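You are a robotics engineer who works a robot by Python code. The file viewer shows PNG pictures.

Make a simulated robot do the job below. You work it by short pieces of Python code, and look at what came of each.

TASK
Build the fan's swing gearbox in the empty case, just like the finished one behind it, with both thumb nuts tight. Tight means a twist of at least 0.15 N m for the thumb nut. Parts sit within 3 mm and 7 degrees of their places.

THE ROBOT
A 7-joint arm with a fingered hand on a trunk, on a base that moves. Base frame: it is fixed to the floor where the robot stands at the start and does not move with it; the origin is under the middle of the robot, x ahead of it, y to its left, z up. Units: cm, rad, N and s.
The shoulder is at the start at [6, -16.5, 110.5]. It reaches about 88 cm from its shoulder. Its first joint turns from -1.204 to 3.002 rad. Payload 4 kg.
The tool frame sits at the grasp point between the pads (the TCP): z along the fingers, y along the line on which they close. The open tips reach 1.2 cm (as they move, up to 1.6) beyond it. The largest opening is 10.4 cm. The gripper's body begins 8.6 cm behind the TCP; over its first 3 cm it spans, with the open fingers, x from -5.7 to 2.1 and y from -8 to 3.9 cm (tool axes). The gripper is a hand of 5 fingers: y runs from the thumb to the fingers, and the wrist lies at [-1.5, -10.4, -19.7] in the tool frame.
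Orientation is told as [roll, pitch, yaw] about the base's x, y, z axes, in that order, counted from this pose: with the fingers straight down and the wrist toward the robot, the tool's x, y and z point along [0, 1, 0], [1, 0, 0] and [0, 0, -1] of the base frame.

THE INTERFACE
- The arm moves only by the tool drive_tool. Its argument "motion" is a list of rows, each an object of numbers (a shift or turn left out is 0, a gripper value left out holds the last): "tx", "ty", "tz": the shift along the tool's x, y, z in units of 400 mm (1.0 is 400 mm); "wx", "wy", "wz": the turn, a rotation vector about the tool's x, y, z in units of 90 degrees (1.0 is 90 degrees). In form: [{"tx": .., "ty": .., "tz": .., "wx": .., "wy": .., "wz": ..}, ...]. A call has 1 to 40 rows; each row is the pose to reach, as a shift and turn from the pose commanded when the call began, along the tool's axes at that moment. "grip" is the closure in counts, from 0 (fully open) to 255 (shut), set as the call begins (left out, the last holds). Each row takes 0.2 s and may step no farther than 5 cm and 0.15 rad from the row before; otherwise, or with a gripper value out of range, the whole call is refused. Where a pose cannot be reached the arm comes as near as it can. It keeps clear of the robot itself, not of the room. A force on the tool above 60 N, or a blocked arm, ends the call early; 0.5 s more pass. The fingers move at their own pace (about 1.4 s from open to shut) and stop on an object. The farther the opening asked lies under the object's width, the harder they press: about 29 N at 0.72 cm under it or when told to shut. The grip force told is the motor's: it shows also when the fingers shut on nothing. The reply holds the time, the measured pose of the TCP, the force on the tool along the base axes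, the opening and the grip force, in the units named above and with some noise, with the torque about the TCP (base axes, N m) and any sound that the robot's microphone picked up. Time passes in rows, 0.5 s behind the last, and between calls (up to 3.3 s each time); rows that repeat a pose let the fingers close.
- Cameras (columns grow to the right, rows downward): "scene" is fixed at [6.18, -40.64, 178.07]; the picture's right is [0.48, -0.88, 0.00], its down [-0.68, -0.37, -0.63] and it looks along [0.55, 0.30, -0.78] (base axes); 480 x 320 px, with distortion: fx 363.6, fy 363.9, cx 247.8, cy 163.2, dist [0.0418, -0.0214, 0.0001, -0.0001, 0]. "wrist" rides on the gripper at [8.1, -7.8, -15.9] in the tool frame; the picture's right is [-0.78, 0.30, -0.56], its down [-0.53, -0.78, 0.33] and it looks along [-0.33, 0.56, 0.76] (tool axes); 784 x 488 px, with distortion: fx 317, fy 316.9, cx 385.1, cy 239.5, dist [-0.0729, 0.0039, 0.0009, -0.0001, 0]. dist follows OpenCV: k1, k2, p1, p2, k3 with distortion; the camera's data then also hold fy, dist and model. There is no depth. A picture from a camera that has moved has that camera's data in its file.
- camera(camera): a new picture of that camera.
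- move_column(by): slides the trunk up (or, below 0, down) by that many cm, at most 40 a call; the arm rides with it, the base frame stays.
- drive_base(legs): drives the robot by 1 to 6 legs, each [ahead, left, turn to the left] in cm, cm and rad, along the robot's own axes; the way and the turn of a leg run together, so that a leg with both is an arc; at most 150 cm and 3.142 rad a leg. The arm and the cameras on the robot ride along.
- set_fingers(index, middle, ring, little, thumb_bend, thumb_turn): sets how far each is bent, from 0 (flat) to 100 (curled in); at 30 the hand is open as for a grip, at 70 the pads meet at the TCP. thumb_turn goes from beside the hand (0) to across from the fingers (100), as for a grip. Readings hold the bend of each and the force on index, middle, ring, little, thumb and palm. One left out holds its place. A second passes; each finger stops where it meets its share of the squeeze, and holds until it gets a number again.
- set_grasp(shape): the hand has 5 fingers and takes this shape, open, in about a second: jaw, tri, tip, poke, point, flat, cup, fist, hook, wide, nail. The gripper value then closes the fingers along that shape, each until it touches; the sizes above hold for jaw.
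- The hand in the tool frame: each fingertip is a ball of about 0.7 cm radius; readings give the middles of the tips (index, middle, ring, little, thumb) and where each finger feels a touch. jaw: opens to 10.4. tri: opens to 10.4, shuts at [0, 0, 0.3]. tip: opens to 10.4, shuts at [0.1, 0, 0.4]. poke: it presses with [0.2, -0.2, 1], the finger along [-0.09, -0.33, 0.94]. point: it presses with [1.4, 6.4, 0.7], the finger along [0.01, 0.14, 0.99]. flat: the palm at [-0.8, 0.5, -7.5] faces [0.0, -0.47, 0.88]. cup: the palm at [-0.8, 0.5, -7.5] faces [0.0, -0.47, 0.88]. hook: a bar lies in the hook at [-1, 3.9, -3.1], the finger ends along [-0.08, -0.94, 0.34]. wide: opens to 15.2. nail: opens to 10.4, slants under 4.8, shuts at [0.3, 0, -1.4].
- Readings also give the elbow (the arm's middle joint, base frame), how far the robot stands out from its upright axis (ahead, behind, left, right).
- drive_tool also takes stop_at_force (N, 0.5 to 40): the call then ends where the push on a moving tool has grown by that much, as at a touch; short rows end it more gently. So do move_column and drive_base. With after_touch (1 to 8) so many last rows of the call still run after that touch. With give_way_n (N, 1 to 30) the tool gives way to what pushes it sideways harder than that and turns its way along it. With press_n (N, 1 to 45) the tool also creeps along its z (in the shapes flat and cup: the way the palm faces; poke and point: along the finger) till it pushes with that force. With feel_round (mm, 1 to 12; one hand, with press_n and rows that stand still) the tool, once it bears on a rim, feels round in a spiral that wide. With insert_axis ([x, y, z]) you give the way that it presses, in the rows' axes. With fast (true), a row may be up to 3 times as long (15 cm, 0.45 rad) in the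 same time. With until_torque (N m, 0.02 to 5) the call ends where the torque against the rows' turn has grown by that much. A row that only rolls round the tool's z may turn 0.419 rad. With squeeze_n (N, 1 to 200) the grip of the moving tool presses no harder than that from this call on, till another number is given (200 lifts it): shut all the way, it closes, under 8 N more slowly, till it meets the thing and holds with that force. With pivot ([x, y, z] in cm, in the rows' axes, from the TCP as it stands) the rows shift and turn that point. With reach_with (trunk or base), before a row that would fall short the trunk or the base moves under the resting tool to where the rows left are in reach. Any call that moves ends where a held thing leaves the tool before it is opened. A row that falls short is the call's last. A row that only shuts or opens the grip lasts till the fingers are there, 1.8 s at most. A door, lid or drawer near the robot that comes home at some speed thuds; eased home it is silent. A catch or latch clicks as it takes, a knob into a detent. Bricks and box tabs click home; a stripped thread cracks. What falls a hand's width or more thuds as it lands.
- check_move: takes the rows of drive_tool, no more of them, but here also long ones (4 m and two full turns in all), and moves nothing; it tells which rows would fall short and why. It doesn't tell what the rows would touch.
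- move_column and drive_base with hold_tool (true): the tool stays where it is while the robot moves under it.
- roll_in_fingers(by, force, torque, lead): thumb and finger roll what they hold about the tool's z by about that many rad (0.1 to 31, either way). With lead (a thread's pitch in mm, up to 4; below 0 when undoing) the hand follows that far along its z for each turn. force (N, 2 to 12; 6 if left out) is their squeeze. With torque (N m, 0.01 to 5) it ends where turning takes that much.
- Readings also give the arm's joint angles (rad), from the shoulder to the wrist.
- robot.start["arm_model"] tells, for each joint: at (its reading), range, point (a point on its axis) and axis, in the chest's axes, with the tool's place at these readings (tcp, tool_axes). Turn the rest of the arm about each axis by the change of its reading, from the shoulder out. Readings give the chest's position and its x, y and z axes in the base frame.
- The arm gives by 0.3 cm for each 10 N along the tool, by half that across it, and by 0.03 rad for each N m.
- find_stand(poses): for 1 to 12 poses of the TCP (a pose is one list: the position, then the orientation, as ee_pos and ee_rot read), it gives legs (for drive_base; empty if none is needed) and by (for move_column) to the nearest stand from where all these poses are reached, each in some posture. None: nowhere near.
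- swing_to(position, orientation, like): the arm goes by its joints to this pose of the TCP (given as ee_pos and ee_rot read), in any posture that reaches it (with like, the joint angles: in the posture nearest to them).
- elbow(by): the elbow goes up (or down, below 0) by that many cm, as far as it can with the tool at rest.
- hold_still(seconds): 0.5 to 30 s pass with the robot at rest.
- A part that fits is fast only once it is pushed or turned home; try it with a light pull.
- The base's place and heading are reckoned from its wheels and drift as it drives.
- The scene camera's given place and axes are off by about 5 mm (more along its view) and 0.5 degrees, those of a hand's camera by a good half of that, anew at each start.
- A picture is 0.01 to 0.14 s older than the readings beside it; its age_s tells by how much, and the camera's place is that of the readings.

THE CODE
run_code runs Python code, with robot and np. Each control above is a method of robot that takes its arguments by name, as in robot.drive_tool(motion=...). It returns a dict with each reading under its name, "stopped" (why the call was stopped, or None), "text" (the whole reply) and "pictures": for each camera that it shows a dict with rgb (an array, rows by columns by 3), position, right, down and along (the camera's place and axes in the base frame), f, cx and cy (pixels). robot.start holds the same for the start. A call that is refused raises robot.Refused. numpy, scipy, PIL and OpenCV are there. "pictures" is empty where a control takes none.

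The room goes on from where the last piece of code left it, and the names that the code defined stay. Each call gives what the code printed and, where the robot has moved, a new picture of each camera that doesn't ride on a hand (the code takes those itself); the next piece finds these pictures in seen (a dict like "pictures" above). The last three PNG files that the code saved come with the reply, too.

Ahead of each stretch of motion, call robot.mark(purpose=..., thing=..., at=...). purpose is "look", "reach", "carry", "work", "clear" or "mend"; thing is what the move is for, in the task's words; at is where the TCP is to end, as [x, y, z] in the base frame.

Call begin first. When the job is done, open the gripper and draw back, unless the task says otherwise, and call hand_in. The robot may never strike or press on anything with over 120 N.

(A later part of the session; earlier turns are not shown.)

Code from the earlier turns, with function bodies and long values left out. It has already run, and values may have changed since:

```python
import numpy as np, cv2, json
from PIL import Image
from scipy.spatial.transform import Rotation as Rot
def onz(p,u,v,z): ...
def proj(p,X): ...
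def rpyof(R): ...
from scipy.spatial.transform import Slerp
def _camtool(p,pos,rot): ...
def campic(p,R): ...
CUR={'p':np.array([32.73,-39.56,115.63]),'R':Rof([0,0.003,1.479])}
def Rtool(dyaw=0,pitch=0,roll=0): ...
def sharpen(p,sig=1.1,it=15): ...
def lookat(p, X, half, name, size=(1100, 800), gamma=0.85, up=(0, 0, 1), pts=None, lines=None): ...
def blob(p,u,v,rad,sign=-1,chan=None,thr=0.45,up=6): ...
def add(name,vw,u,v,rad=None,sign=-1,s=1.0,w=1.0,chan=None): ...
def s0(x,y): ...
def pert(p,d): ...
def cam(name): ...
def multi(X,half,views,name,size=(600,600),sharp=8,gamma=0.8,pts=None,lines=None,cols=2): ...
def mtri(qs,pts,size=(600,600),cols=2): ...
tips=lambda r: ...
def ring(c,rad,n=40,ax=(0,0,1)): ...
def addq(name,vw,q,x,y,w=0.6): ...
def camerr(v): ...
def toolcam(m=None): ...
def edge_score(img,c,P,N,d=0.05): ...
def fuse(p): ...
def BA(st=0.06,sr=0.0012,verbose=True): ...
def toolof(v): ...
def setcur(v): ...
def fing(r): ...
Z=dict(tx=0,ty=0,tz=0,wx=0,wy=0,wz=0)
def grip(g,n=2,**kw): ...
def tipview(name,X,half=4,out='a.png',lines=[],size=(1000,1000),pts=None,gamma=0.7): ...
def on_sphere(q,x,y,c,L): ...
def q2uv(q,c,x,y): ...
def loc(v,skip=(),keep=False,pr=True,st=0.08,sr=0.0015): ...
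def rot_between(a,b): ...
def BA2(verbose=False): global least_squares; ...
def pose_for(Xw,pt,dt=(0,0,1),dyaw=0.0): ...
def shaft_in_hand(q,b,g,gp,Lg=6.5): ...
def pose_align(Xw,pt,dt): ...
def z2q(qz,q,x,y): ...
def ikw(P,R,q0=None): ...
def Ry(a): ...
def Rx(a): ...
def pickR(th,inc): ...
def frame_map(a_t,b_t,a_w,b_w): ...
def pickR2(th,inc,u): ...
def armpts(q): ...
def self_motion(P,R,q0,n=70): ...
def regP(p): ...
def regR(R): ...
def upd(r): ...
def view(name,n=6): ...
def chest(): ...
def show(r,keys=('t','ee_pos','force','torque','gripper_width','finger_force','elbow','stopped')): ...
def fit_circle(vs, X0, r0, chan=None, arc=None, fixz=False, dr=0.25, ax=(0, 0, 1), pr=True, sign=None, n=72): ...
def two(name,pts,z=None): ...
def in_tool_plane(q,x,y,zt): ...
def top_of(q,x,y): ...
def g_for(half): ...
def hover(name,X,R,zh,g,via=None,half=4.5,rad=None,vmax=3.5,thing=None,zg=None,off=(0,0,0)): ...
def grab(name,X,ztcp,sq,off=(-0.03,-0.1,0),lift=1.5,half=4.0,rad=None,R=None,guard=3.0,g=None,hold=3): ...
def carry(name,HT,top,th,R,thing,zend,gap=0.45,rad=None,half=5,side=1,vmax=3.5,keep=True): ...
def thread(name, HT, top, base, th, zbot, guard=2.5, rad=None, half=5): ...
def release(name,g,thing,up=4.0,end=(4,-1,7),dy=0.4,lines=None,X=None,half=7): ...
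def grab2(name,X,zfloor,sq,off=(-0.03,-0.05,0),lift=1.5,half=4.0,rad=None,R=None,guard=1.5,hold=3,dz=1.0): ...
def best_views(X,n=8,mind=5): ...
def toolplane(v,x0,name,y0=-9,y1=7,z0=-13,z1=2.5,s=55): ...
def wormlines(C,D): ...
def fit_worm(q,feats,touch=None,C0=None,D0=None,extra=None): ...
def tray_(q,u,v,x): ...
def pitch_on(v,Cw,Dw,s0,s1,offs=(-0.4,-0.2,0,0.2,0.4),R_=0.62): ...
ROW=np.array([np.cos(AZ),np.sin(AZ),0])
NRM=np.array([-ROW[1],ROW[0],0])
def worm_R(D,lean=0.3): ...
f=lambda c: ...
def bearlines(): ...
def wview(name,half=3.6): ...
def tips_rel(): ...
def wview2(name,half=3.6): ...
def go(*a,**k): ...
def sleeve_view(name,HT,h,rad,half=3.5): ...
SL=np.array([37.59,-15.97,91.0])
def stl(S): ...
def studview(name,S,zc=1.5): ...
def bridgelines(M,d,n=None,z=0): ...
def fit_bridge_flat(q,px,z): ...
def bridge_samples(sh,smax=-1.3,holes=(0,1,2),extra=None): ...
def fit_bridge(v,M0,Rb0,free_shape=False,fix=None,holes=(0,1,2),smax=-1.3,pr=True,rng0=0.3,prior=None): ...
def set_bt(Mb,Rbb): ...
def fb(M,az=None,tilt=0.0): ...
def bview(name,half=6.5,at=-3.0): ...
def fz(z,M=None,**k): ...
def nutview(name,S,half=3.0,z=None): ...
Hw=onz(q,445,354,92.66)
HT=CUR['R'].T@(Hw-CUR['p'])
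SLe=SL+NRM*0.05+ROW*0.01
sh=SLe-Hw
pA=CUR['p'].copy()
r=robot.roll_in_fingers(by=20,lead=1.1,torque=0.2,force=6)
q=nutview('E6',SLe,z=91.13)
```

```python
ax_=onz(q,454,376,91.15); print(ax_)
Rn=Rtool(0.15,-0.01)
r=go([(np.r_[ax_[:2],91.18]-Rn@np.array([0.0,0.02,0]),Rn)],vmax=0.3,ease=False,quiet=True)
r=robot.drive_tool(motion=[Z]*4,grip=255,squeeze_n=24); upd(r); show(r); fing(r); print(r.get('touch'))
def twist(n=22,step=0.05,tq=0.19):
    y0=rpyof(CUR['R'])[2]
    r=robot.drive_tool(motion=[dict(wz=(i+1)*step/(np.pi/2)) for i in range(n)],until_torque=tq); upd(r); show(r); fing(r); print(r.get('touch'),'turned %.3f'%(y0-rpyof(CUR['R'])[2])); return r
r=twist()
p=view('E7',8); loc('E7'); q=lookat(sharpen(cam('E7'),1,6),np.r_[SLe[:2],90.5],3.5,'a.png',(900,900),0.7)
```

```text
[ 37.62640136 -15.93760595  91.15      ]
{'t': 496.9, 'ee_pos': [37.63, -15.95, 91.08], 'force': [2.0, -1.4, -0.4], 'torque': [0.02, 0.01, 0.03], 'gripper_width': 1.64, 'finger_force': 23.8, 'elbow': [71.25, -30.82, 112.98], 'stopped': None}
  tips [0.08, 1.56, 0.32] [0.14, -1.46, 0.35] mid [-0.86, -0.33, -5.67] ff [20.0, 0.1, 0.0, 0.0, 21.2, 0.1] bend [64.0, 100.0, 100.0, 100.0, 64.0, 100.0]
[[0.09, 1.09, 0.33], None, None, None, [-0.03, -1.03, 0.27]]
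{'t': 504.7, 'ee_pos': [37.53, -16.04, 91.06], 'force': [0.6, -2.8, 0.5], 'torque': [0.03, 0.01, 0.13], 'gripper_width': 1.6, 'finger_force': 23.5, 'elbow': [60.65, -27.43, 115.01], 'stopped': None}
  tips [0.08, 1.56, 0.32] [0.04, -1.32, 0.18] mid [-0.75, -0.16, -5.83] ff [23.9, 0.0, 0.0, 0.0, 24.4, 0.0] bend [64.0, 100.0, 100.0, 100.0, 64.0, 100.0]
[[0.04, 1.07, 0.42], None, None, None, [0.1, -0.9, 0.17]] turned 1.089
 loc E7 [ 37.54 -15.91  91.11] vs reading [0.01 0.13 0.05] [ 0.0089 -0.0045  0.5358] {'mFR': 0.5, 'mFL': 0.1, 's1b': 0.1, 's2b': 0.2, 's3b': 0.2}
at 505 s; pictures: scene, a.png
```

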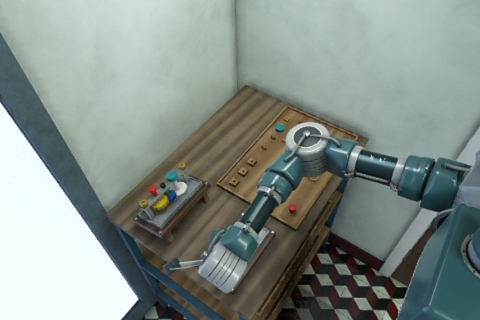

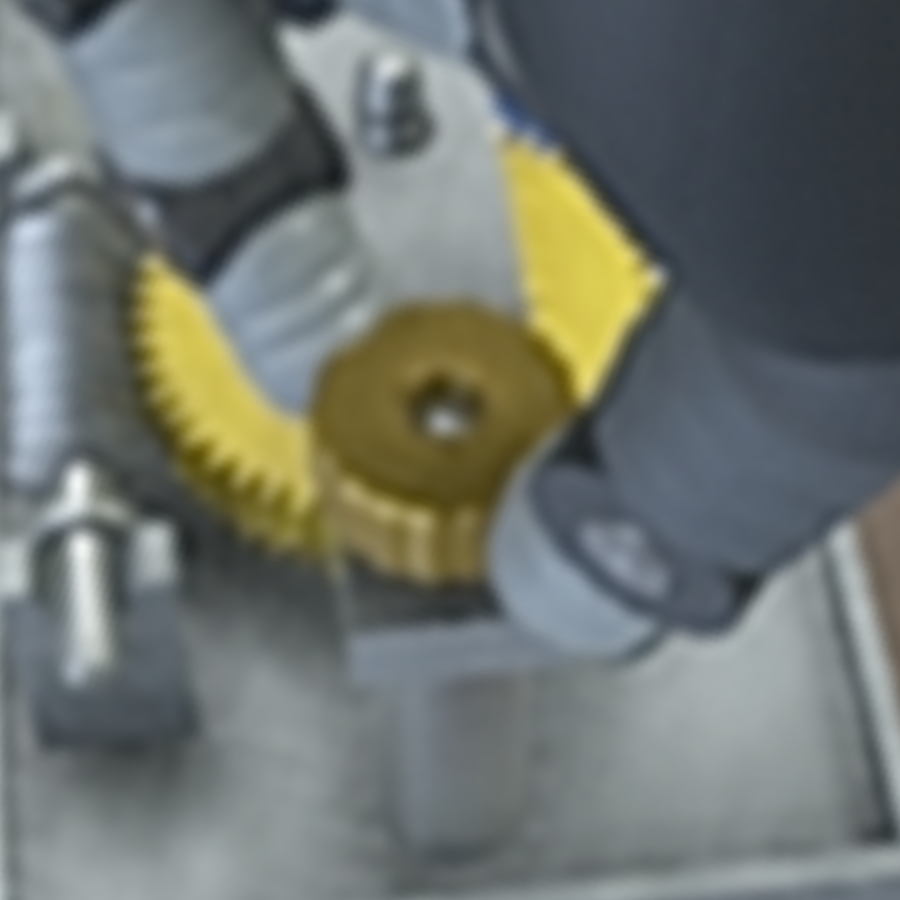

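```python
def tq(n=12):
    rs=[robot.camera(camera='scene') for i in range(n)]
    if 'torque' not in rs[0]: print(rs[0].keys()); return
    T=np.array([x['torque'] for x in rs]); F=np.array([x['force'] for x in rs]); print('torque',np.round(T.mean(0),3),'sd',np.round(T.std(0),3),'force',np.round(F.mean(0),2),'t',rs[0].get('t'),rs[-1].get('t'))
tq(); print(r['text'])
```

```text
dict_keys(['stopped', 'text', 'taken', 'pictures'])
t: 504.7
ee_pos: [37.53, -16.04, 91.06]
ee_rot: [0.009, -0.004, 0.537]
force: [0.6, -2.8, 0.5]
torque: [0.03, 0.01, 0.13]
gripper_width: 1.6
finger_force: 23.5
shape: tip
bend: [64.0, 100.0, 100.0, 100.0, 64.0, 100.0]
finger forces: [23.9, 0.0, 0.0, 0.0, 24.4, 0.0]
fingertips: [[0.08, 1.56, 0.32], [-0.75, -0.16, -5.83], [-2.48, -0.42, -6.55], [-3.71, -0.59, -7.06], [0.04, -1.32, 0.18]]
touch: [[0.04, 1.07, 0.42], -, -, -, [0.1, -0.9, 0.17]]
joint angles: [1.384, 0.037, -1.691, 1.595, 0.981, -1.972, 2.468]
elbow: [60.65, -27.43, 115.01]
joints allow a turn about the tool's z of: [0.698, -2.094]
trunk travel left (down, up): [-71.4, 19.6]
robot x, y, heading: [41.51, -65.16, 1.476]
stands out: [52.8, 24.0, 24.0, 24.0]
chest position: [41.34, -65.03, 121.72]
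chest axes: [[0.0934, 0.9956, -0.0025], [-0.9956, 0.0934, 0.0006], [0.0009, 0.0024, 1.0]]
stops so far: 1
at 505 s; pictures: none, as the robot has not moved
```

```python
r=robot.drive_tool(motion=[Z]*2,grip=255,squeeze_n=200); upd(r); show(r,('torque','force','finger_force','gripper_width')); fing(r)
p=view('E8',8); loc('E8',pr=False)
for i in range(2):
    r=twist(4,0.05,0.09)
    if r['stopped'] or r['torque'][2]>0.19: break
p=view('E9',8); loc('E9')
multi(np.r_[SLe[:2],90.7],1.9,['E7','E8','E9'],'a.png',size=(600,600),sharp=8,cols=3,gamma=0.7);
```

```text
{'torque': [0.04, -0.04, 0.23], 'force': [0.0, -2.6, 0.4], 'finger_force': 29.4, 'gripper_width': 1.5}
  tips [-0.01, 1.54, 0.26] [0.04, -1.32, 0.18] mid [-0.75, -0.16, -5.83] ff [27.4, 0.0, 0.1, 0.0, 26.8, 0.0] bend [64.0, 100.0, 100.0, 100.0, 64.0, 100.0]
{'t': 506.5, 'ee_pos': [37.7, -16.38, 91.12], 'force': [0.8, -7.4, 0.9], 'torque': [-0.01, -0.11, 0.11], 'gripper_width': 1.49, 'finger_force': 28.9, 'elbow': [59.23, -27.25, 116.8], 'stopped': None}
  tips [0.03, 1.36, 0.36] [0.09, -1.37, 0.2] mid [-0.75, -0.16, -5.83] ff [26.0, 0.0, 0.0, 0.0, 26.5, 0.0] bend [65.0, 100.0, 100.0, 100.0, 64.0, 100.0]
[[0.19, 1.09, 0.42], None, None, None, [0.19, -0.86, 0.24]] turned 0.207
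{'t': 507.8, 'ee_pos': [37.52, -16.1, 91.15], 'force': [1.5, -7.6, 2.2], 'torque': [0.01, -0.09, 0.17], 'gripper_width': 1.46, 'finger_force': 28.4, 'elbow': [57.58, -27.28, 116.82], 'stopped': None}
  tips [0.03, 1.36, 0.36] [-0.19, -1.25, 0.26] mid [-0.75, -0.16, -5.83] ff [28.1, 0.1, 0.1, 0.0, 28.5, 0.0] bend [65.0, 100.0, 100.0, 100.0, 64.0, 100.0]
[[0.1, 1.1, 0.39], None, None, None, [0.06, -0.92, 0.13]] turned 0.192
 loc E9 [ 37.65 -16.15  91.19] vs reading [ 0.13 -0.05  0.04] [ 0.0009 -0.0017  0.1341] {'cBR': 0.6, 'mFR': 0.8, 'mFL': 0.2, 's1b': 0.1, 's2b': 0.1, 's3b': 0.3}
at 508 s; pictures: scene, a.png
```

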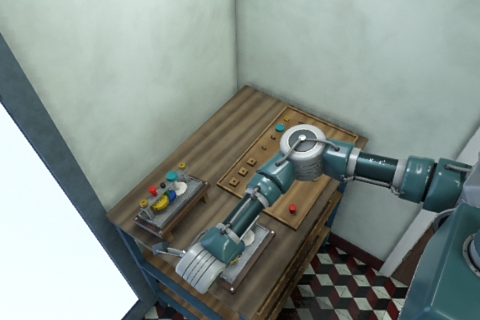

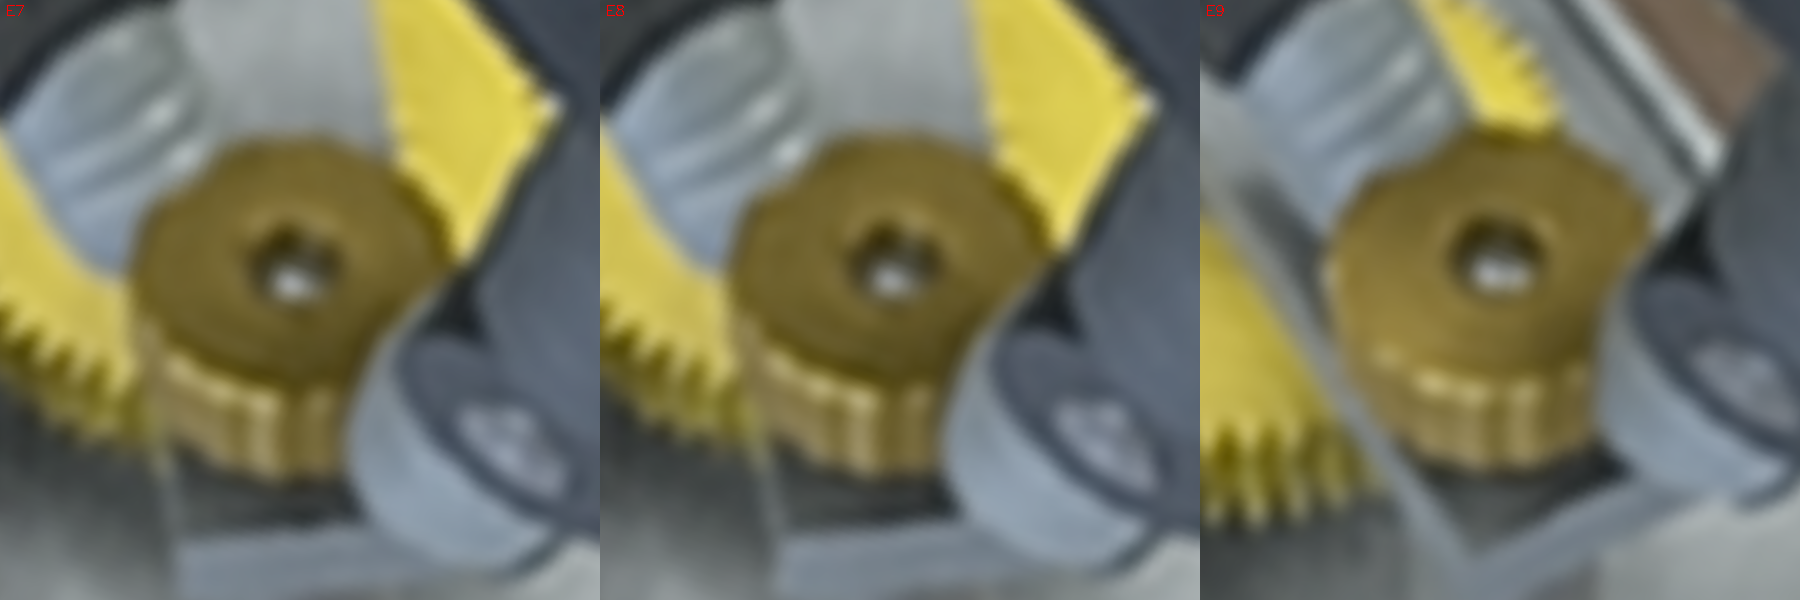

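```python
def unwrap(v,Cxy,ztop,rad=1.02):
    c=sharpen(cam(v),1,8); th=np.radians(np.arange(100,330,0.2)); zs=ztop+0.1-np.arange(0,1.1,0.008)
    TH,ZZ=np.meshgrid(th,zs); Pw=np.stack([Cxy[0]+rad*np.cos(TH).ravel(),Cxy[1]+rad*np.sin(TH).ravel(),ZZ.ravel()],1); uv=proj(c,Pw).astype(np.float32)
    o=cv2.remap(np.asarray(c['rgb'],np.float32),uv[:,0].reshape(TH.shape),uv[:,1].reshape(TH.shape),cv2.INTER_CUBIC); o=(255*(np.clip(o,0,255)/255)**0.7).astype(np.uint8).copy()
    d=c['position']-np.r_[Cxy,0]; az=np.degrees(np.arctan2(d[1],d[0]))%360; cv2.putText(o,v+' cam %.0f'%az,(5,15),cv2.FONT_HERSHEY_SIMPLEX,0.5,(255,0,0),1)
    for a in range(100,330,10): cv2.line(o,(int((a-100)*5),o.shape[0]-8),(int((a-100)*5),o.shape[0]),(255,0,0),1); cv2.putText(o,str(a),(int((a-100)*5)-10,o.shape[0]-10),cv2.FONT_HERSHEY_SIMPLEX,0.35,(255,0,0),1)
    return o
ims=[]
for v in('E5','E6','E7','E8','E9'):
    zt=91.35 if v=='E5' else 91.15
    Xc,rr=fit_circle([v],[37.62,-15.93,zt],0.27,fixz=True,dr=0.15,chan=(1,0.5,-1.5),sign=1)
    ims.append(unwrap(v,Xc[:2],zt))
Image.fromarray(np.vstack(ims)).save('a.png')
```

```text
circle [ 37.63 -16.01  91.35] r 0.23 med res 0.007
  circle [ 37.6  -15.97  91.15] r 0.24 med res 0.004
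  circle [ 37.53 -15.87  91.15] r 0.25 med res 0.008
  circle [ 37.55 -15.87  91.15] r 0.25 med res 0.008
  circle [ 37.61 -15.9   91.15] r 0.26 med res 0.004
at 508 s; pictures: a.png
```

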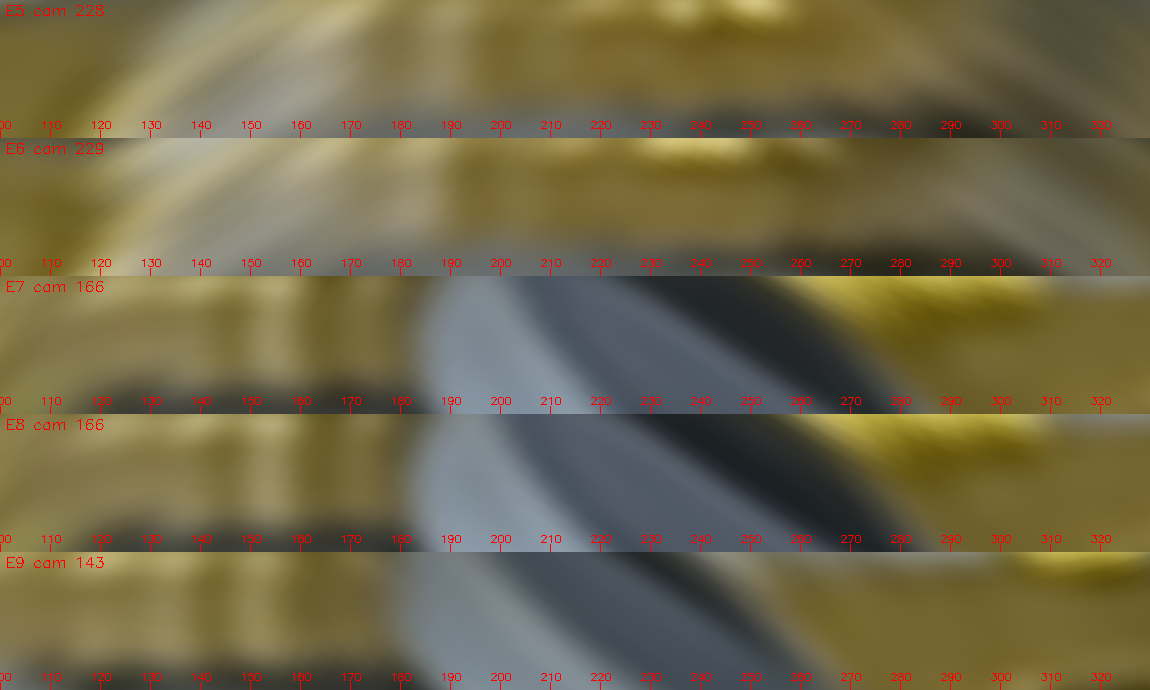

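```python
NLc=np.array([37.60,-15.93])
r=robot.drive_tool(motion=[Z]*2,grip=g_for(2.05)); CUR['r']=r
p=view('E10',4); loc('E10')
Rn=Rtool(0.2,-0.01); Pn=np.r_[NLc,91.15]-Rn@np.array([0.03,0.06,0])
r=go([((CUR['p']+Pn)/2+[0,0,0.15],Rtool(-0.55,-0.005)),(Pn,Rn)],wmax=0.15); 
p=view('E11',4); loc('E11')
if np.linalg.norm(CUR['p']-Pn)>0.08: r=go([(Pn,Rn)],quiet=True)
r=robot.drive_tool(motion=[Z]*4,grip=255,squeeze_n=200); upd(r); show(r); fing(r); print(r.get('touch'))
p=view('E12',8); loc('E12')
r=twist(8,0.1,0.18)
p=view('E13',8); loc('E13')
```

```text
loc E10 [ 37.58 -16.1   91.27] vs reading [0.05 0.08 0.09] [ 0.0011 -0.0025  0.135 ] {'cBR': 0.9, 'mFR': 1.1, 'mFL': 0.1, 's1b': 0.1, 's2b': 0.1, 's3b': 0.2}
{'t': 512.6, 'ee_pos': [37.81, -15.7, 91.0], 'force': [-0.2, 0.1, 0.4], 'torque': [0.01, 0.02, -0.04], 'gripper_width': 2.95, 'finger_force': 0.0, 'elbow': [69.24, -29.09, 123.81], 'stopped': None}
  err [ 0.17  0.29 -0.15] [ 0.007  0.006 -0.006] q [1.663, 0.29, -2.018, 1.953, 0.766, -1.175, 1.765]
 loc E11 [ 37.73 -15.78  90.99] vs reading [-0.08 -0.08 -0.01] [ 0.0054 -0.0177  1.6764] {'cFL': 0.0, 'mFL': 0.1}
{'t': 515.3, 'ee_pos': [37.57, -15.99, 91.27], 'force': [0.4, 0.1, 0.5], 'torque': [0.03, 0.04, 0.01], 'gripper_width': 1.49, 'finger_force': 29.5, 'elbow': [69.22, -28.52, 123.78], 'stopped': None}
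  tips [0.03, 1.48, 0.38] [0.02, -1.38, 0.22] mid [-0.82, -0.3, -5.7] ff [27.3, 0.1, 0.0, 0.1, 26.8, 0.0] bend [64.0, 100.0, 100.0, 100.0, 64.0, 100.0]
[[-0.05, 1.21, 0.45], None, None, None, [-0.02, -0.92, 0.24]]
 loc E12 [ 37.61 -15.99  91.14] vs reading [ 0.04 -0.   -0.13] [ 0.0029 -0.0093  1.6759] {'cFL': 0.1, 'mFL': 0.1}
{'t': 518.2, 'ee_pos': [38.72, -16.28, 91.05], 'force': [20.5, -3.6, -0.3], 'torque': [-0.06, 0.05, -0.04], 'gripper_width': 1.18, 'finger_force': 28.9, 'elbow': [62.18, -27.33, 120.87], 'stopped': None}
  tips [0.25, 0.53, 0.04] [-0.12, 0.47, -0.54] mid [-0.84, -0.31, -5.92] ff [24.7, 0.0, 0.0, 0.0, 0.0, 0.0] bend [71.0, 100.0, 100.0, 100.0, 69.0, 100.0]
[[0.29, 0.36, 0.24], None, None, None, None] turned 0.813
 loc E13 [ 38.7  -16.21  91.08] vs reading [-0.02  0.07  0.03] [-0.0101 -0.0131  0.8693] {'cFL': 0.2, 'mFR': 0.6, 'mFL': 0.2}
at 518 s; pictures: scene
```

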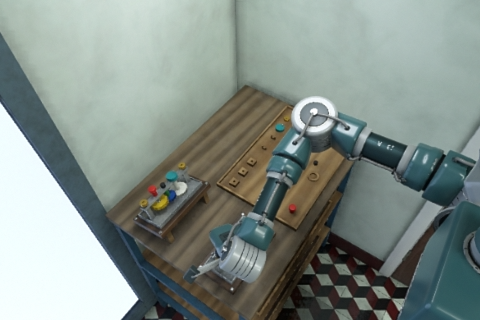

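```python
c=cam('E13')
q=lookat(sharpen(c,1,6),[37.6,-15.93,90.6],5,'a.png',(1000,900),0.85,pts=[[37.6,-15.93,91.15]])
```

```text
at 518 s; pictures: a.png
```

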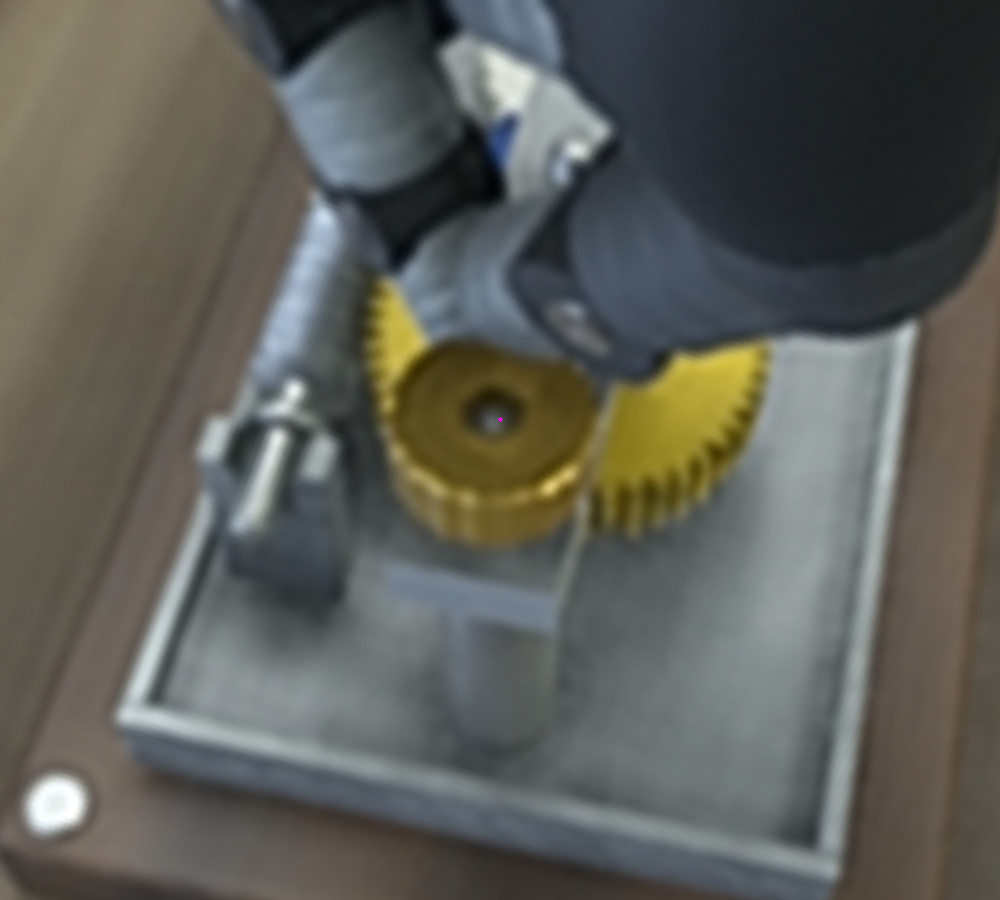

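```python
robot.mark(purpose='mend',thing='the first thumb nut',at=[37.6,-15.9,91.2])
R=CUR['R']
def rows_world(ds,R):
    return [dict(zip(('tx','ty','tz'),(R.T@np.array(d,float)/40).tolist())) for d in ds]
r=robot.drive_tool(motion=rows_world([(0.4,-0.05,0.0),(0.8,-0.1,0.1),(1.1,-0.15,0.4),(1.1,-0.15,0.9),(0.9,-0.1,1.4),(0.5,0,1.9)],R)); upd(r); show(r); fing(r); print(r.get('touch'))
p=view('E14',8); loc('E14'); c=cam('E14')
q=lookat(sharpen(c,1,6),[37.6,-15.93,90.6],5,'a.png',(1000,900),0.85,pts=[[37.6,-15.93,91.15]],lines=[ring([37.6,-15.93,91.15],1.02)])
```

```text
{'t': 519.4, 'ee_pos': [39.45, -15.87, 91.13], 'force': [10.4, 3.4, -0.1], 'torque': [0.02, -0.02, -0.06], 'gripper_width': 0.36, 'finger_force': 28.9, 'elbow': [63.09, -27.02, 121.14], 'stopped': 'stopped in row 4: the held thing left the tool; the commanded pose is now the measured one'}
  !! stopped in row 4: the held thing left the tool; the commanded pose is now the measured one
  tips [0.33, -0.32, 0.03] [-0.48, 0.79, -0.54] mid [-0.83, -0.13, -5.92] ff [18.0, 0.0, 0.0, 0.0, 0.0, 0.0] bend [74.0, 100.0, 100.0, 100.0, 75.0, 100.0]
[[0.33, -0.2, -0.39], None, None, None, None]
 loc E14 [ 39.51 -15.83  91.15] vs reading [0.06 0.04 0.02] [-0.0087 -0.0151  0.8573] {'cFL': 0.1, 'mFR': 0.3, 'mFL': 0.1}
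at 519 s; pictures: scene, a.png
```

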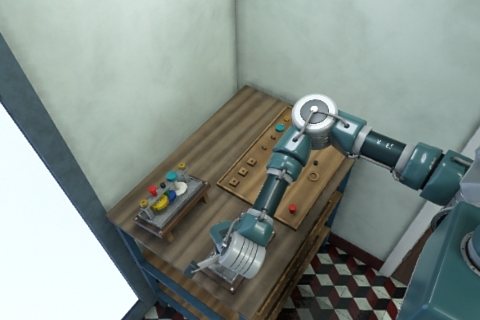

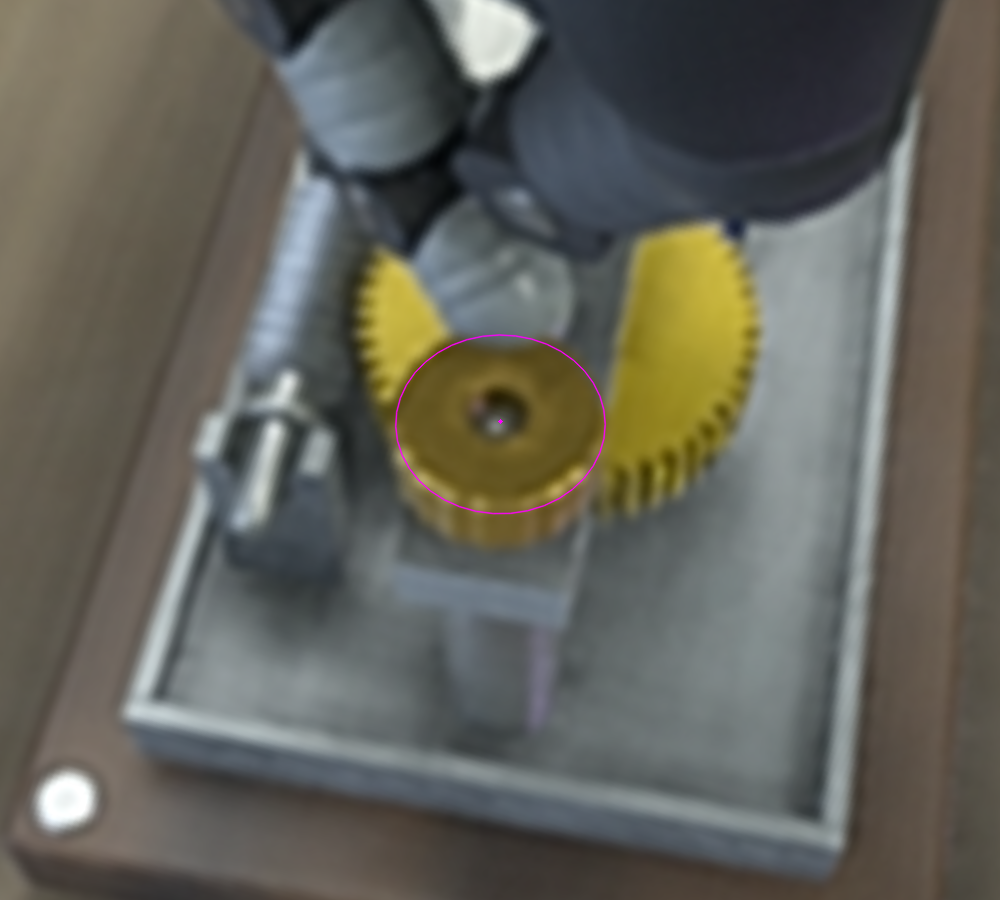

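```python
R=CUR['R']
r=robot.drive_tool(motion=rows_world([(0.15,0,0.5),(0.2,0,1.2),(0.0,0,1.8),(-0.5,0,2.2),(-1.2,-0.05,2.3)],R),grip=g_for(1.0)); upd(r); show(r); fing(r); print(r.get('touch'))
r=robot.set_grasp(shape='tri'); upd(r); show(r); fing(r)
p=view('E15',8); loc('E15'); c=cam('E15')
q=lookat(sharpen(c,1,6),[37.6,-15.93,90.6],5,'a.png',(1000,900),0.85,pts=[[37.6,-15.93,91.15]],lines=[ring([37.6,-15.93,91.15],1.02)])
```

```text
{'t': 520.8, 'ee_pos': [37.78, -16.29, 93.57], 'force': [0.4, 0.0, 0.0], 'torque': [0.0, 0.0, -0.03], 'gripper_width': 0.79, 'finger_force': 0.1, 'elbow': [62.43, -27.22, 122.16], 'stopped': None}
  tips [0.11, 1.01, 0.43] [0.0, -1.14, 0.26] mid [-0.76, -0.29, -4.77] ff [0.0, 0.1, 0.0, 0.0, 0.0, 0.0] bend [67.0, 93.0, 95.0, 96.0, 68.0, 100.0]
None
{'t': 521.7, 'ee_pos': [37.8, -16.28, 93.57], 'force': [-0.2, -0.6, 0.1], 'torque': [-0.01, 0.0, 0.04], 'gripper_width': 10.17, 'finger_force': 0.1, 'elbow': [62.96, -26.95, 121.93], 'stopped': None}
  tips [0.76, 5.76, 0.32] [0.08, -5.79, 0.18] mid [-0.94, 5.37, 0.37] ff [0.0, 0.1, 0.0, 0.1, 0.1, 0.0] bend [30.0, 34.0, 95.0, 96.0, 33.0, 97.0]
 loc E15 [ 37.81 -16.08  93.44] vs reading [ 0.01  0.2  -0.13] [-0.0055 -0.0097  0.866 ] {'cFL': 0.1, 'mFR': 0.2, 'mFL': 0.1}
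at 522 s; pictures: scene, a.png
```

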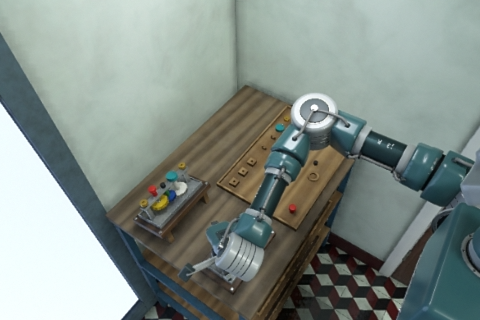

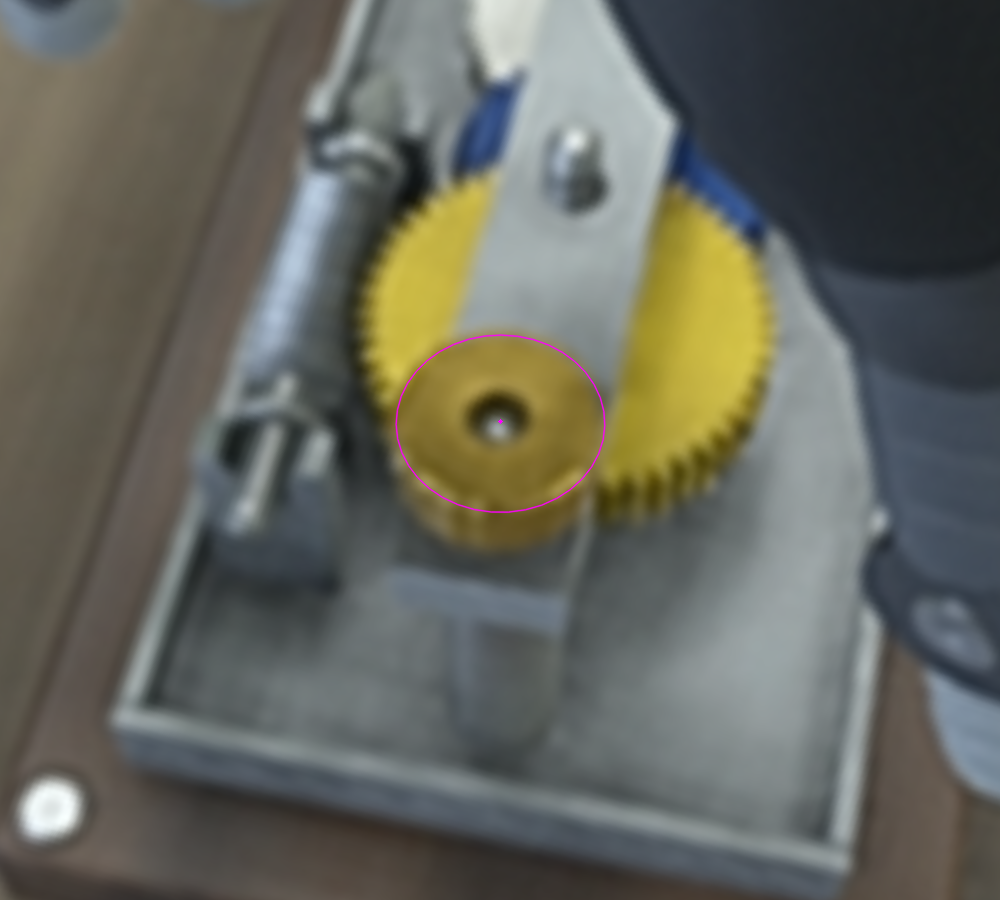

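```python
NLc=np.array([37.60,-15.92])
R=Rtool(0.3,-0.01)
G=np.r_[NLc,91.2]-R@np.array([-0.03,-0.02,0])
robot.mark(purpose='reach',thing='the first thumb nut',at=np.round(G,1).tolist())
Rm=Slerp([0,1],Rot.from_matrix([CUR['R'],R]))(0.85).as_matrix()
r=go([(G+[0,0,1.7],Rm),(G+[0,0,0.8],R),(G,R)],vmax=0.8,wmax=0.12,grip=g_for(2.4)); fing(r); print(r.get('touch'))
p=view('E16',8); loc('E16'); c=cam('E16')
print('nut in tool',np.round(CUR['R'].T@(np.r_[NLc,90.75]-CUR['p']),2))
q=lookat(sharpen(c,1,6),[37.6,-15.93,90.6],5,'a.png',(1000,900),0.85,pts=[np.r_[NLc,91.15]],lines=[ring(np.r_[NLc,91.15],1.02)])
```

```text
{'t': 524.1, 'ee_pos': [37.51, -16.0, 91.3], 'force': [-0.6, 0.2, 0.5], 'torque': [-0.01, 0.0, 0.03], 'gripper_width': 3.42, 'finger_force': 0.0, 'elbow': [70.34, -29.16, 123.5], 'stopped': None}
  err [-0.06 -0.09  0.1 ] [-0.    -0.009 -0.   ] q [1.653, 0.316, -2.0, 1.955, 0.766, -1.122, 1.642]
  tips [0.91, 2.46, 0.44] [0.1, -2.48, 0.34] mid [-0.94, 2.43, 0.41] ff [0.0, 0.0, 0.0, 0.0, 0.0, 0.0] bend [57.0, 57.0, 95.0, 96.0, 57.0, 100.0]
None
 loc E16 [ 37.53 -15.93  91.22] vs reading [ 0.02  0.07 -0.08] [-0.0085 -0.0084  1.7815] {'cFL': 0.1, 'mFL': 0.1}
nut in tool [-0.07 -0.01  0.47]
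at 524 s; pictures: scene, a.png
```

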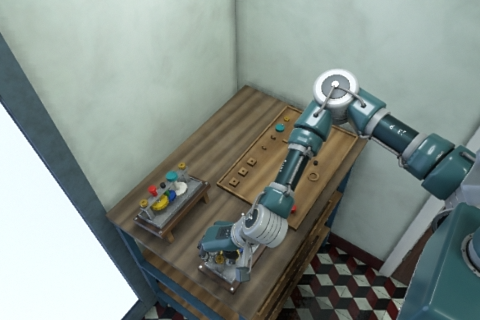

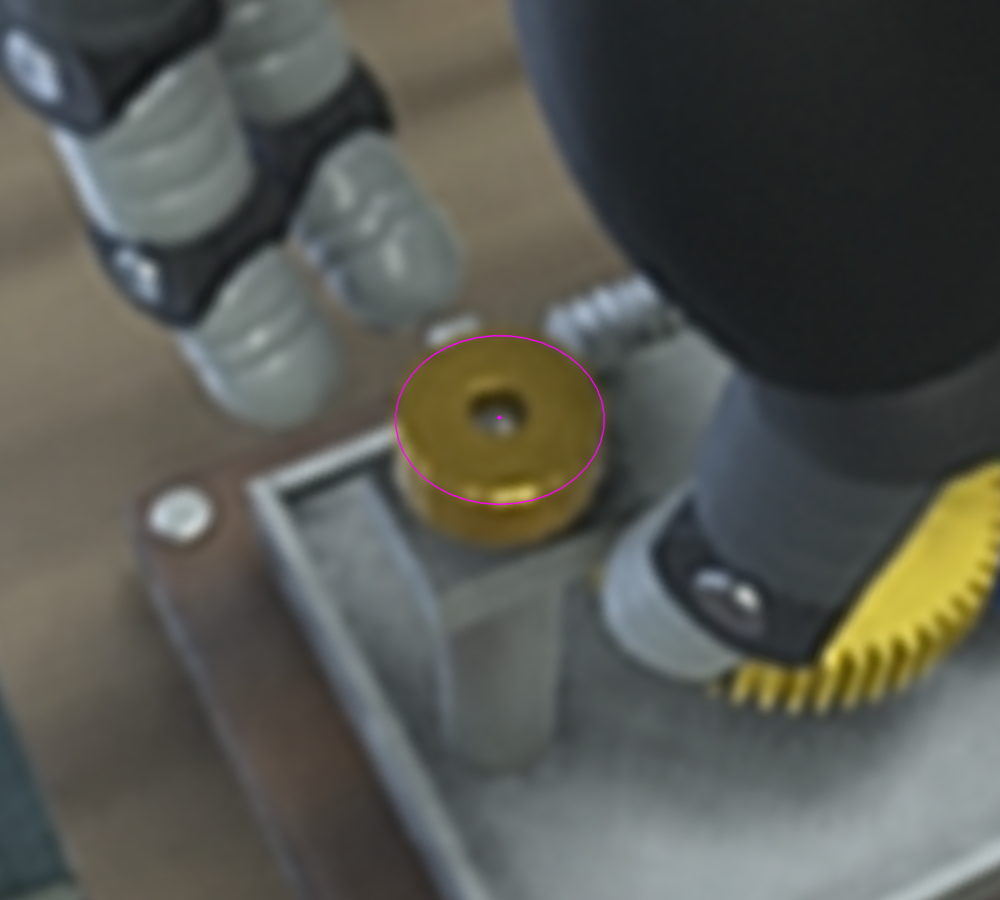

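```python
robot.mark(purpose='work',thing='the first thumb nut',at=np.round(CUR['p'],1).tolist())
r=robot.drive_tool(motion=[Z]*5,grip=255,squeeze_n=200); CUR['r']=r; show(r); fing(r); print(r.get('touch')); print(r['text'])
p=view('E17',10); loc('E17'); c=cam('E17')
q=lookat(sharpen(c,1,6),[37.6,-15.93,90.6],3.5,'a.png',(1000,900),0.85,pts=[np.r_[NLc,91.15]],lines=[ring(np.r_[NLc,91.15],1.02)])
```

```text
{'t': 526.2, 'ee_pos': [37.53, -16.12, 91.19], 'force': [-3.8, -2.6, -0.8], 'torque': [0.0, 0.01, 0.05], 'gripper_width': 1.24, 'finger_force': 29.3, 'elbow': [70.4, -29.2, 123.81], 'stopped': None}
  tips [0.89, 1.08, 0.37] [-0.04, -1.31, 0.21] mid [-1.03, 1.28, 0.27] ff [16.0, 16.3, 0.0, 0.1, 25.7, 0.0] bend [68.0, 66.0, 100.0, 100.0, 64.0, 100.0]
[[0.59, 0.91, 0.31], [-0.74, 0.95, 0.28], None, None, [0.01, -0.92, 0.14]]
t: 526.2
ee_pos: [37.53, -16.12, 91.19]
ee_rot: [-0.007, -0.01, 1.782]
force: [-3.8, -2.6, -0.8]
mean force: [-0.73, -0.76, 0.0]
torque: [0.0, 0.01, 0.05]
gripper_width: 1.24
finger_force: 29.3
shape: tri
bend: [68.0, 66.0, 100.0, 100.0, 64.0, 100.0]
finger forces: [16.0, 16.3, 0.0, 0.1, 25.7, 0.0]
fingertips: [[0.89, 1.08, 0.37], [-1.03, 1.28, 0.27], [-2.49, -0.63, -6.37], [-3.57, -0.72, -6.85], [-0.04, -1.31, 0.21]]
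touch: [[0.59, 0.91, 0.31], [-0.74, 0.95, 0.28], -, -, [0.01, -0.92, 0.14]]
joint angles: [1.651, 0.318, -2.0, 1.958, 0.764, -1.121, 1.644]
elbow: [70.4, -29.2, 123.81]
joints allow a turn about the tool's z of: [1.92, -0.873]
trunk travel left (down, up): [-71.3, 19.7]
robot x, y, heading: [41.48, -65.44, 1.478]
stands out: [54.3, 24.0, 24.0, 32.3]
chest position: [41.42, -65.09, 121.82]
chest axes: [[0.0932, 0.9956, -0.0024], [-0.9956, 0.0932, 0.0009], [0.0012, 0.0023, 1.0]]
stops so far: 1
 loc E17 [ 37.49 -16.06  91.18] vs reading [-0.04  0.06 -0.01] [-0.0066 -0.0099  1.7829] {'cFL': 0.1, 'mFL': 0.1}
at 526 s; pictures: scene, a.png
```

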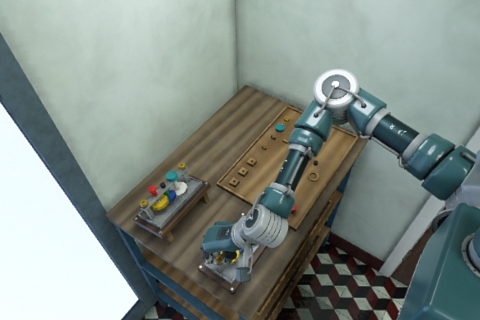

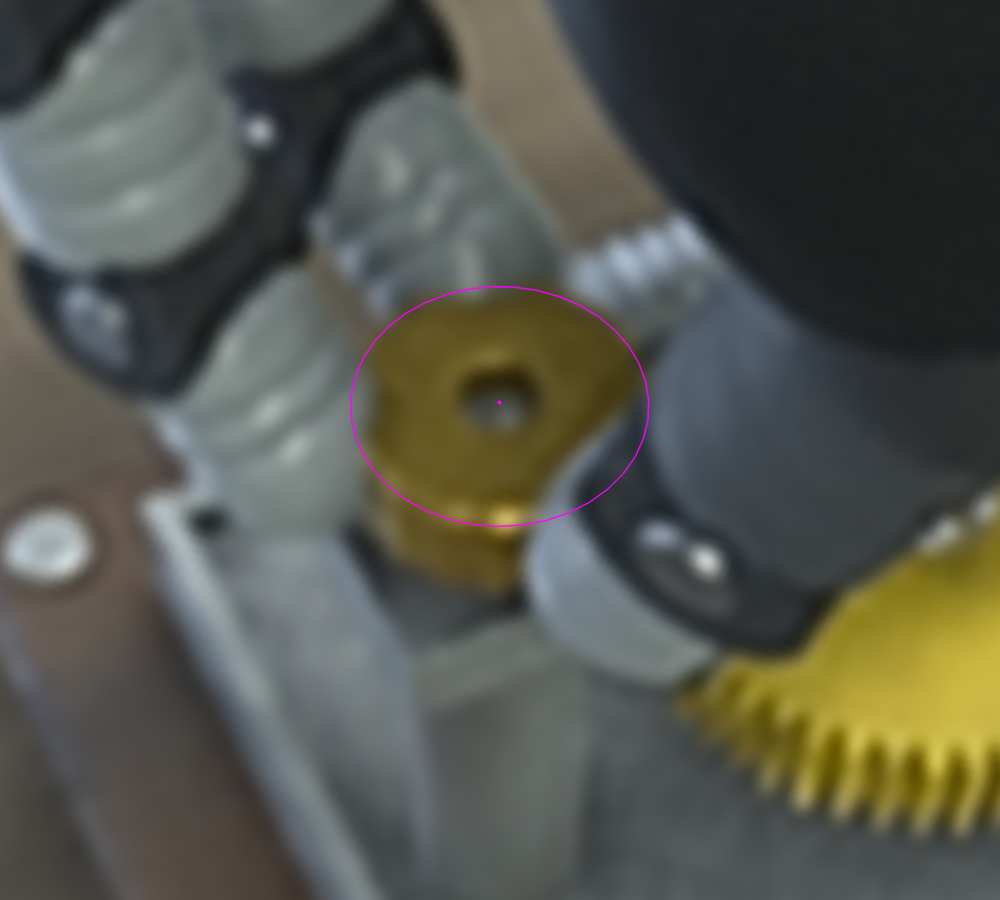

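```python
def twist2(n=14,step=0.05,tq=0.2,piv=(-0.06,0.1,0)):
    y0=rpyof(CUR['R'])[2]
    r=robot.drive_tool(motion=[dict(wz=(i+1)*step/(np.pi/2)) for i in range(n)],until_torque=tq,pivot=list(piv)); upd(r); show(r); fing(r); print(r.get('touch'),'turned %.3f'%(y0-rpyof(CUR['R'])[2])); return r
r=twist2(14,0.05,0.2)
p=view('E18',10); loc('E18'); c=cam('E18')
q=lookat(sharpen(c,1,6),[37.6,-15.93,90.6],3.5,'a.png',(1000,900),0.85,pts=[np.r_[NLc,91.15]],lines=[ring(np.r_[NLc,91.15],1.02)])
```

```text
{'t': 529.5, 'ee_pos': [37.48, -16.12, 91.2], 'force': [-2.1, -3.8, 0.0], 'torque': [0.04, 0.04, 0.18], 'gripper_width': 1.07, 'finger_force': 28.9, 'elbow': [64.39, -27.53, 121.0], 'stopped': None}
  tips [1.02, 1.08, 0.31] [-0.52, -1.18, 0.08] mid [-1.32, 0.72, 0.22] ff [25.7, 12.1, 0.0, 0.1, 26.3, 0.0] bend [67.0, 70.0, 100.0, 100.0, 64.0, 100.0]
[[0.71, 0.86, 0.28], [-1.03, 0.64, 0.22], None, None, [-0.24, -0.77, 0.03]] turned 0.699
 loc E18 [ 37.45 -16.02  91.17] vs reading [-0.03  0.1  -0.03] [ 0.0074 -0.0115  1.0852] {'cFL': 0.1, 'cFR': 0.1, 'mFR': 0.6, 'mFL': 0.0}
at 530 s; pictures: scene, a.png
```

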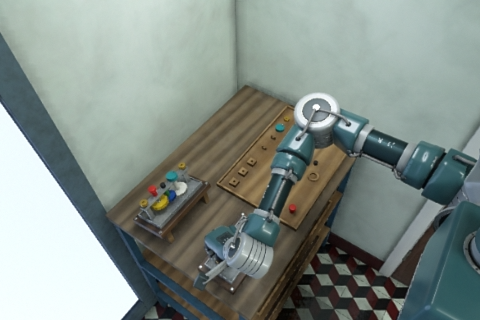

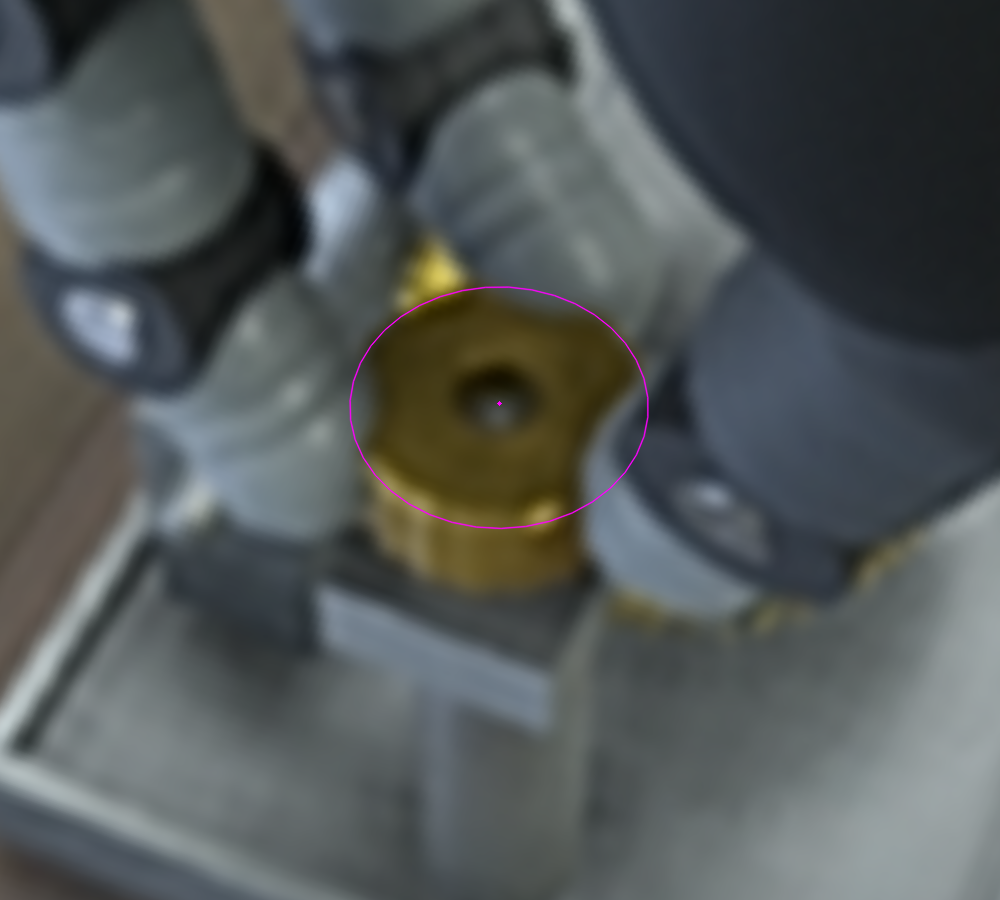

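```python
r=robot.camera(camera='wrist'); print([k for k in r.keys()]); print(r['text'])
```

```text
['stopped', 'text', 'taken', 'pictures']
taken
at 530 s; pictures: none, as the robot has not moved
```

```python
T=[]
for i in range(3):
    r=robot.hold_still(seconds=0.5); T.append(r['torque']); print(r['t'],r['torque'],r['force'],r['finger forces'],r['fingertips'][0],r['fingertips'][4])
upd(r); print(np.mean(T,0)); print(r['text'])
```

```text
530.0 [0.02, 0.03, 0.13] [5.6, -5.3, -0.2] [21.1, 10.7, 0.0, 0.0, 28.4, 0.0] [0.61, 1.47, 0.36] [-0.12, -1.39, 0.17]
530.5 [0.03, 0.03, 0.17] [5.4, -5.6, 0.3] [21.2, 9.3, 0.0, 0.0, 28.4, 0.1] [0.48, 1.49, 0.39] [-0.12, -1.39, 0.17]
531.0 [0.03, -0.01, 0.05] [8.3, -7.2, 0.7] [18.3, 6.4, 0.0, 0.0, 27.3, 0.0] [0.48, 1.49, 0.39] [-0.12, -1.39, 0.17]
[0.02666667 0.01666667 0.11666667]
t: 531.0
ee_pos: [37.95, -16.14, 91.21]
ee_rot: [0.001, -0.013, 1.079]
force: [8.3, -7.2, 0.7]
mean force: [6.47, -6.8, 0.24]
torque: [0.03, -0.01, 0.05]
gripper_width: 1.15
finger_force: 28.7
shape: tri
bend: [64.0, 71.0, 100.0, 100.0, 64.0, 100.0]
finger forces: [18.3, 6.4, 0.0, 0.0, 27.3, 0.0]
fingertips: [[0.48, 1.49, 0.39], [-0.84, 0.7, 0.11], [-2.41, -0.44, -6.52], [-3.69, -0.5, -7.12], [-0.12, -1.39, 0.17]]
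touch: [[0.46, 1.05, 0.4], [-0.45, 0.54, 0.04], -, -, [0.1, -0.94, 0.14]]
joint angles: [1.546, 0.14, -1.899, 1.813, 0.902, -1.616, 2.171]
elbow: [64.11, -27.39, 120.92]
trunk travel left (down, up): [-71.9, 19.1]
robot x, y, heading: [41.49, -65.44, 1.477]
stands out: [53.3, 24.0, 24.0, 26.0]
chest position: [41.63, -65.1, 122.49]
chest axes: [[0.0936, 0.9956, -0.0017], [-0.9956, 0.0936, 0.0025], [0.0027, 0.0015, 1.0]]
stops so far: 1
at 531 s; pictures: scene
```

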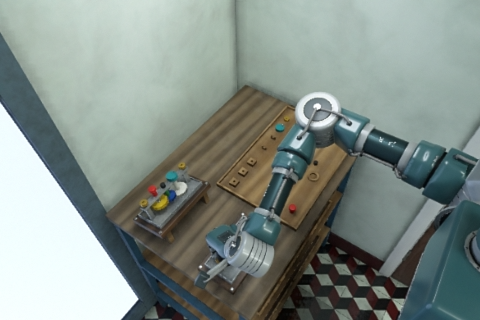

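```python
r=robot.drive_tool(motion=[Z]*3,grip=g_for(2.4)); upd(r); show(r); fing(r)
p=view('E19',8); loc('E19')
R=Rtool(0.25,-0.01)
G=np.r_[NLc,91.15]-R@np.array([-0.06,0.08,0])
r=go([(G,R)],vmax=0.8,wmax=0.14); fing(r); print(r.get('touch'))
p=view('E20',10); loc('E20'); c=cam('E20')
print('nut in tool',np.round(CUR['R'].T@(np.r_[NLc,90.75]-CUR['p']),2))
ims=[]
for n in ['E16','E20','E15','E19']:
    q=lookat(sharpen(cam(n),1,6),[37.6,-15.93,90.7],1.6,None,(500,500),0.7); ims.append(q['rgb'])
Image.fromarray(np.vstack([np.hstack(ims[:2]),np.hstack(ims[2:])])).save('a.png')
```

```text
{'t': 533.2, 'ee_pos': [37.85, -16.09, 91.1], 'force': [-0.1, -0.1, 0.4], 'torque': [0.01, 0.04, -0.02], 'gripper_width': 3.34, 'finger_force': 0.1, 'elbow': [64.44, -27.6, 120.96], 'stopped': None}
  tips [0.85, 2.45, 0.36] [-0.07, -2.51, 0.23] mid [-0.82, 2.44, 0.34] ff [0.0, 0.0, 0.0, 0.0, 0.0, 0.0] bend [57.0, 57.0, 95.0, 96.0, 58.0, 100.0]
 loc E19 [ 37.81 -16.06  91.12] vs reading [-0.04  0.03  0.02] [ 0.0015 -0.0097  1.0806] {'cFL': 0.2, 'cFR': 0.2, 'mFR': 0.8, 'mFL': 0.2}
{'t': 534.9, 'ee_pos': [37.19, -15.99, 91.3], 'force': [-0.1, 0.0, 0.3], 'torque': [-0.02, 0.01, 0.0], 'gripper_width': 3.33, 'finger_force': 0.0, 'elbow': [69.81, -28.82, 122.96], 'stopped': None}
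  err [-0.36  0.02  0.15] [ 0.002  0.001 -0.003] q [1.599, 0.3, -1.984, 1.93, 0.731, -1.164, 1.686]
  tips [0.85, 2.45, 0.36] [-0.07, -2.51, 0.23] mid [-0.82, 2.44, 0.34] ff [0.0, 0.0, 0.0, 0.0, 0.1, 0.0] bend [57.0, 57.0, 95.0, 96.0, 58.0, 100.0]
None
 loc E20 [ 37.17 -15.85  91.24] vs reading [-0.02  0.14 -0.06] [ 0.0009 -0.0107  1.728 ] {'cFL': 0.1, 'mFL': 0.1}
nut in tool [-0.42 -0.14  0.48]
at 535 s; pictures: scene, a.png
```

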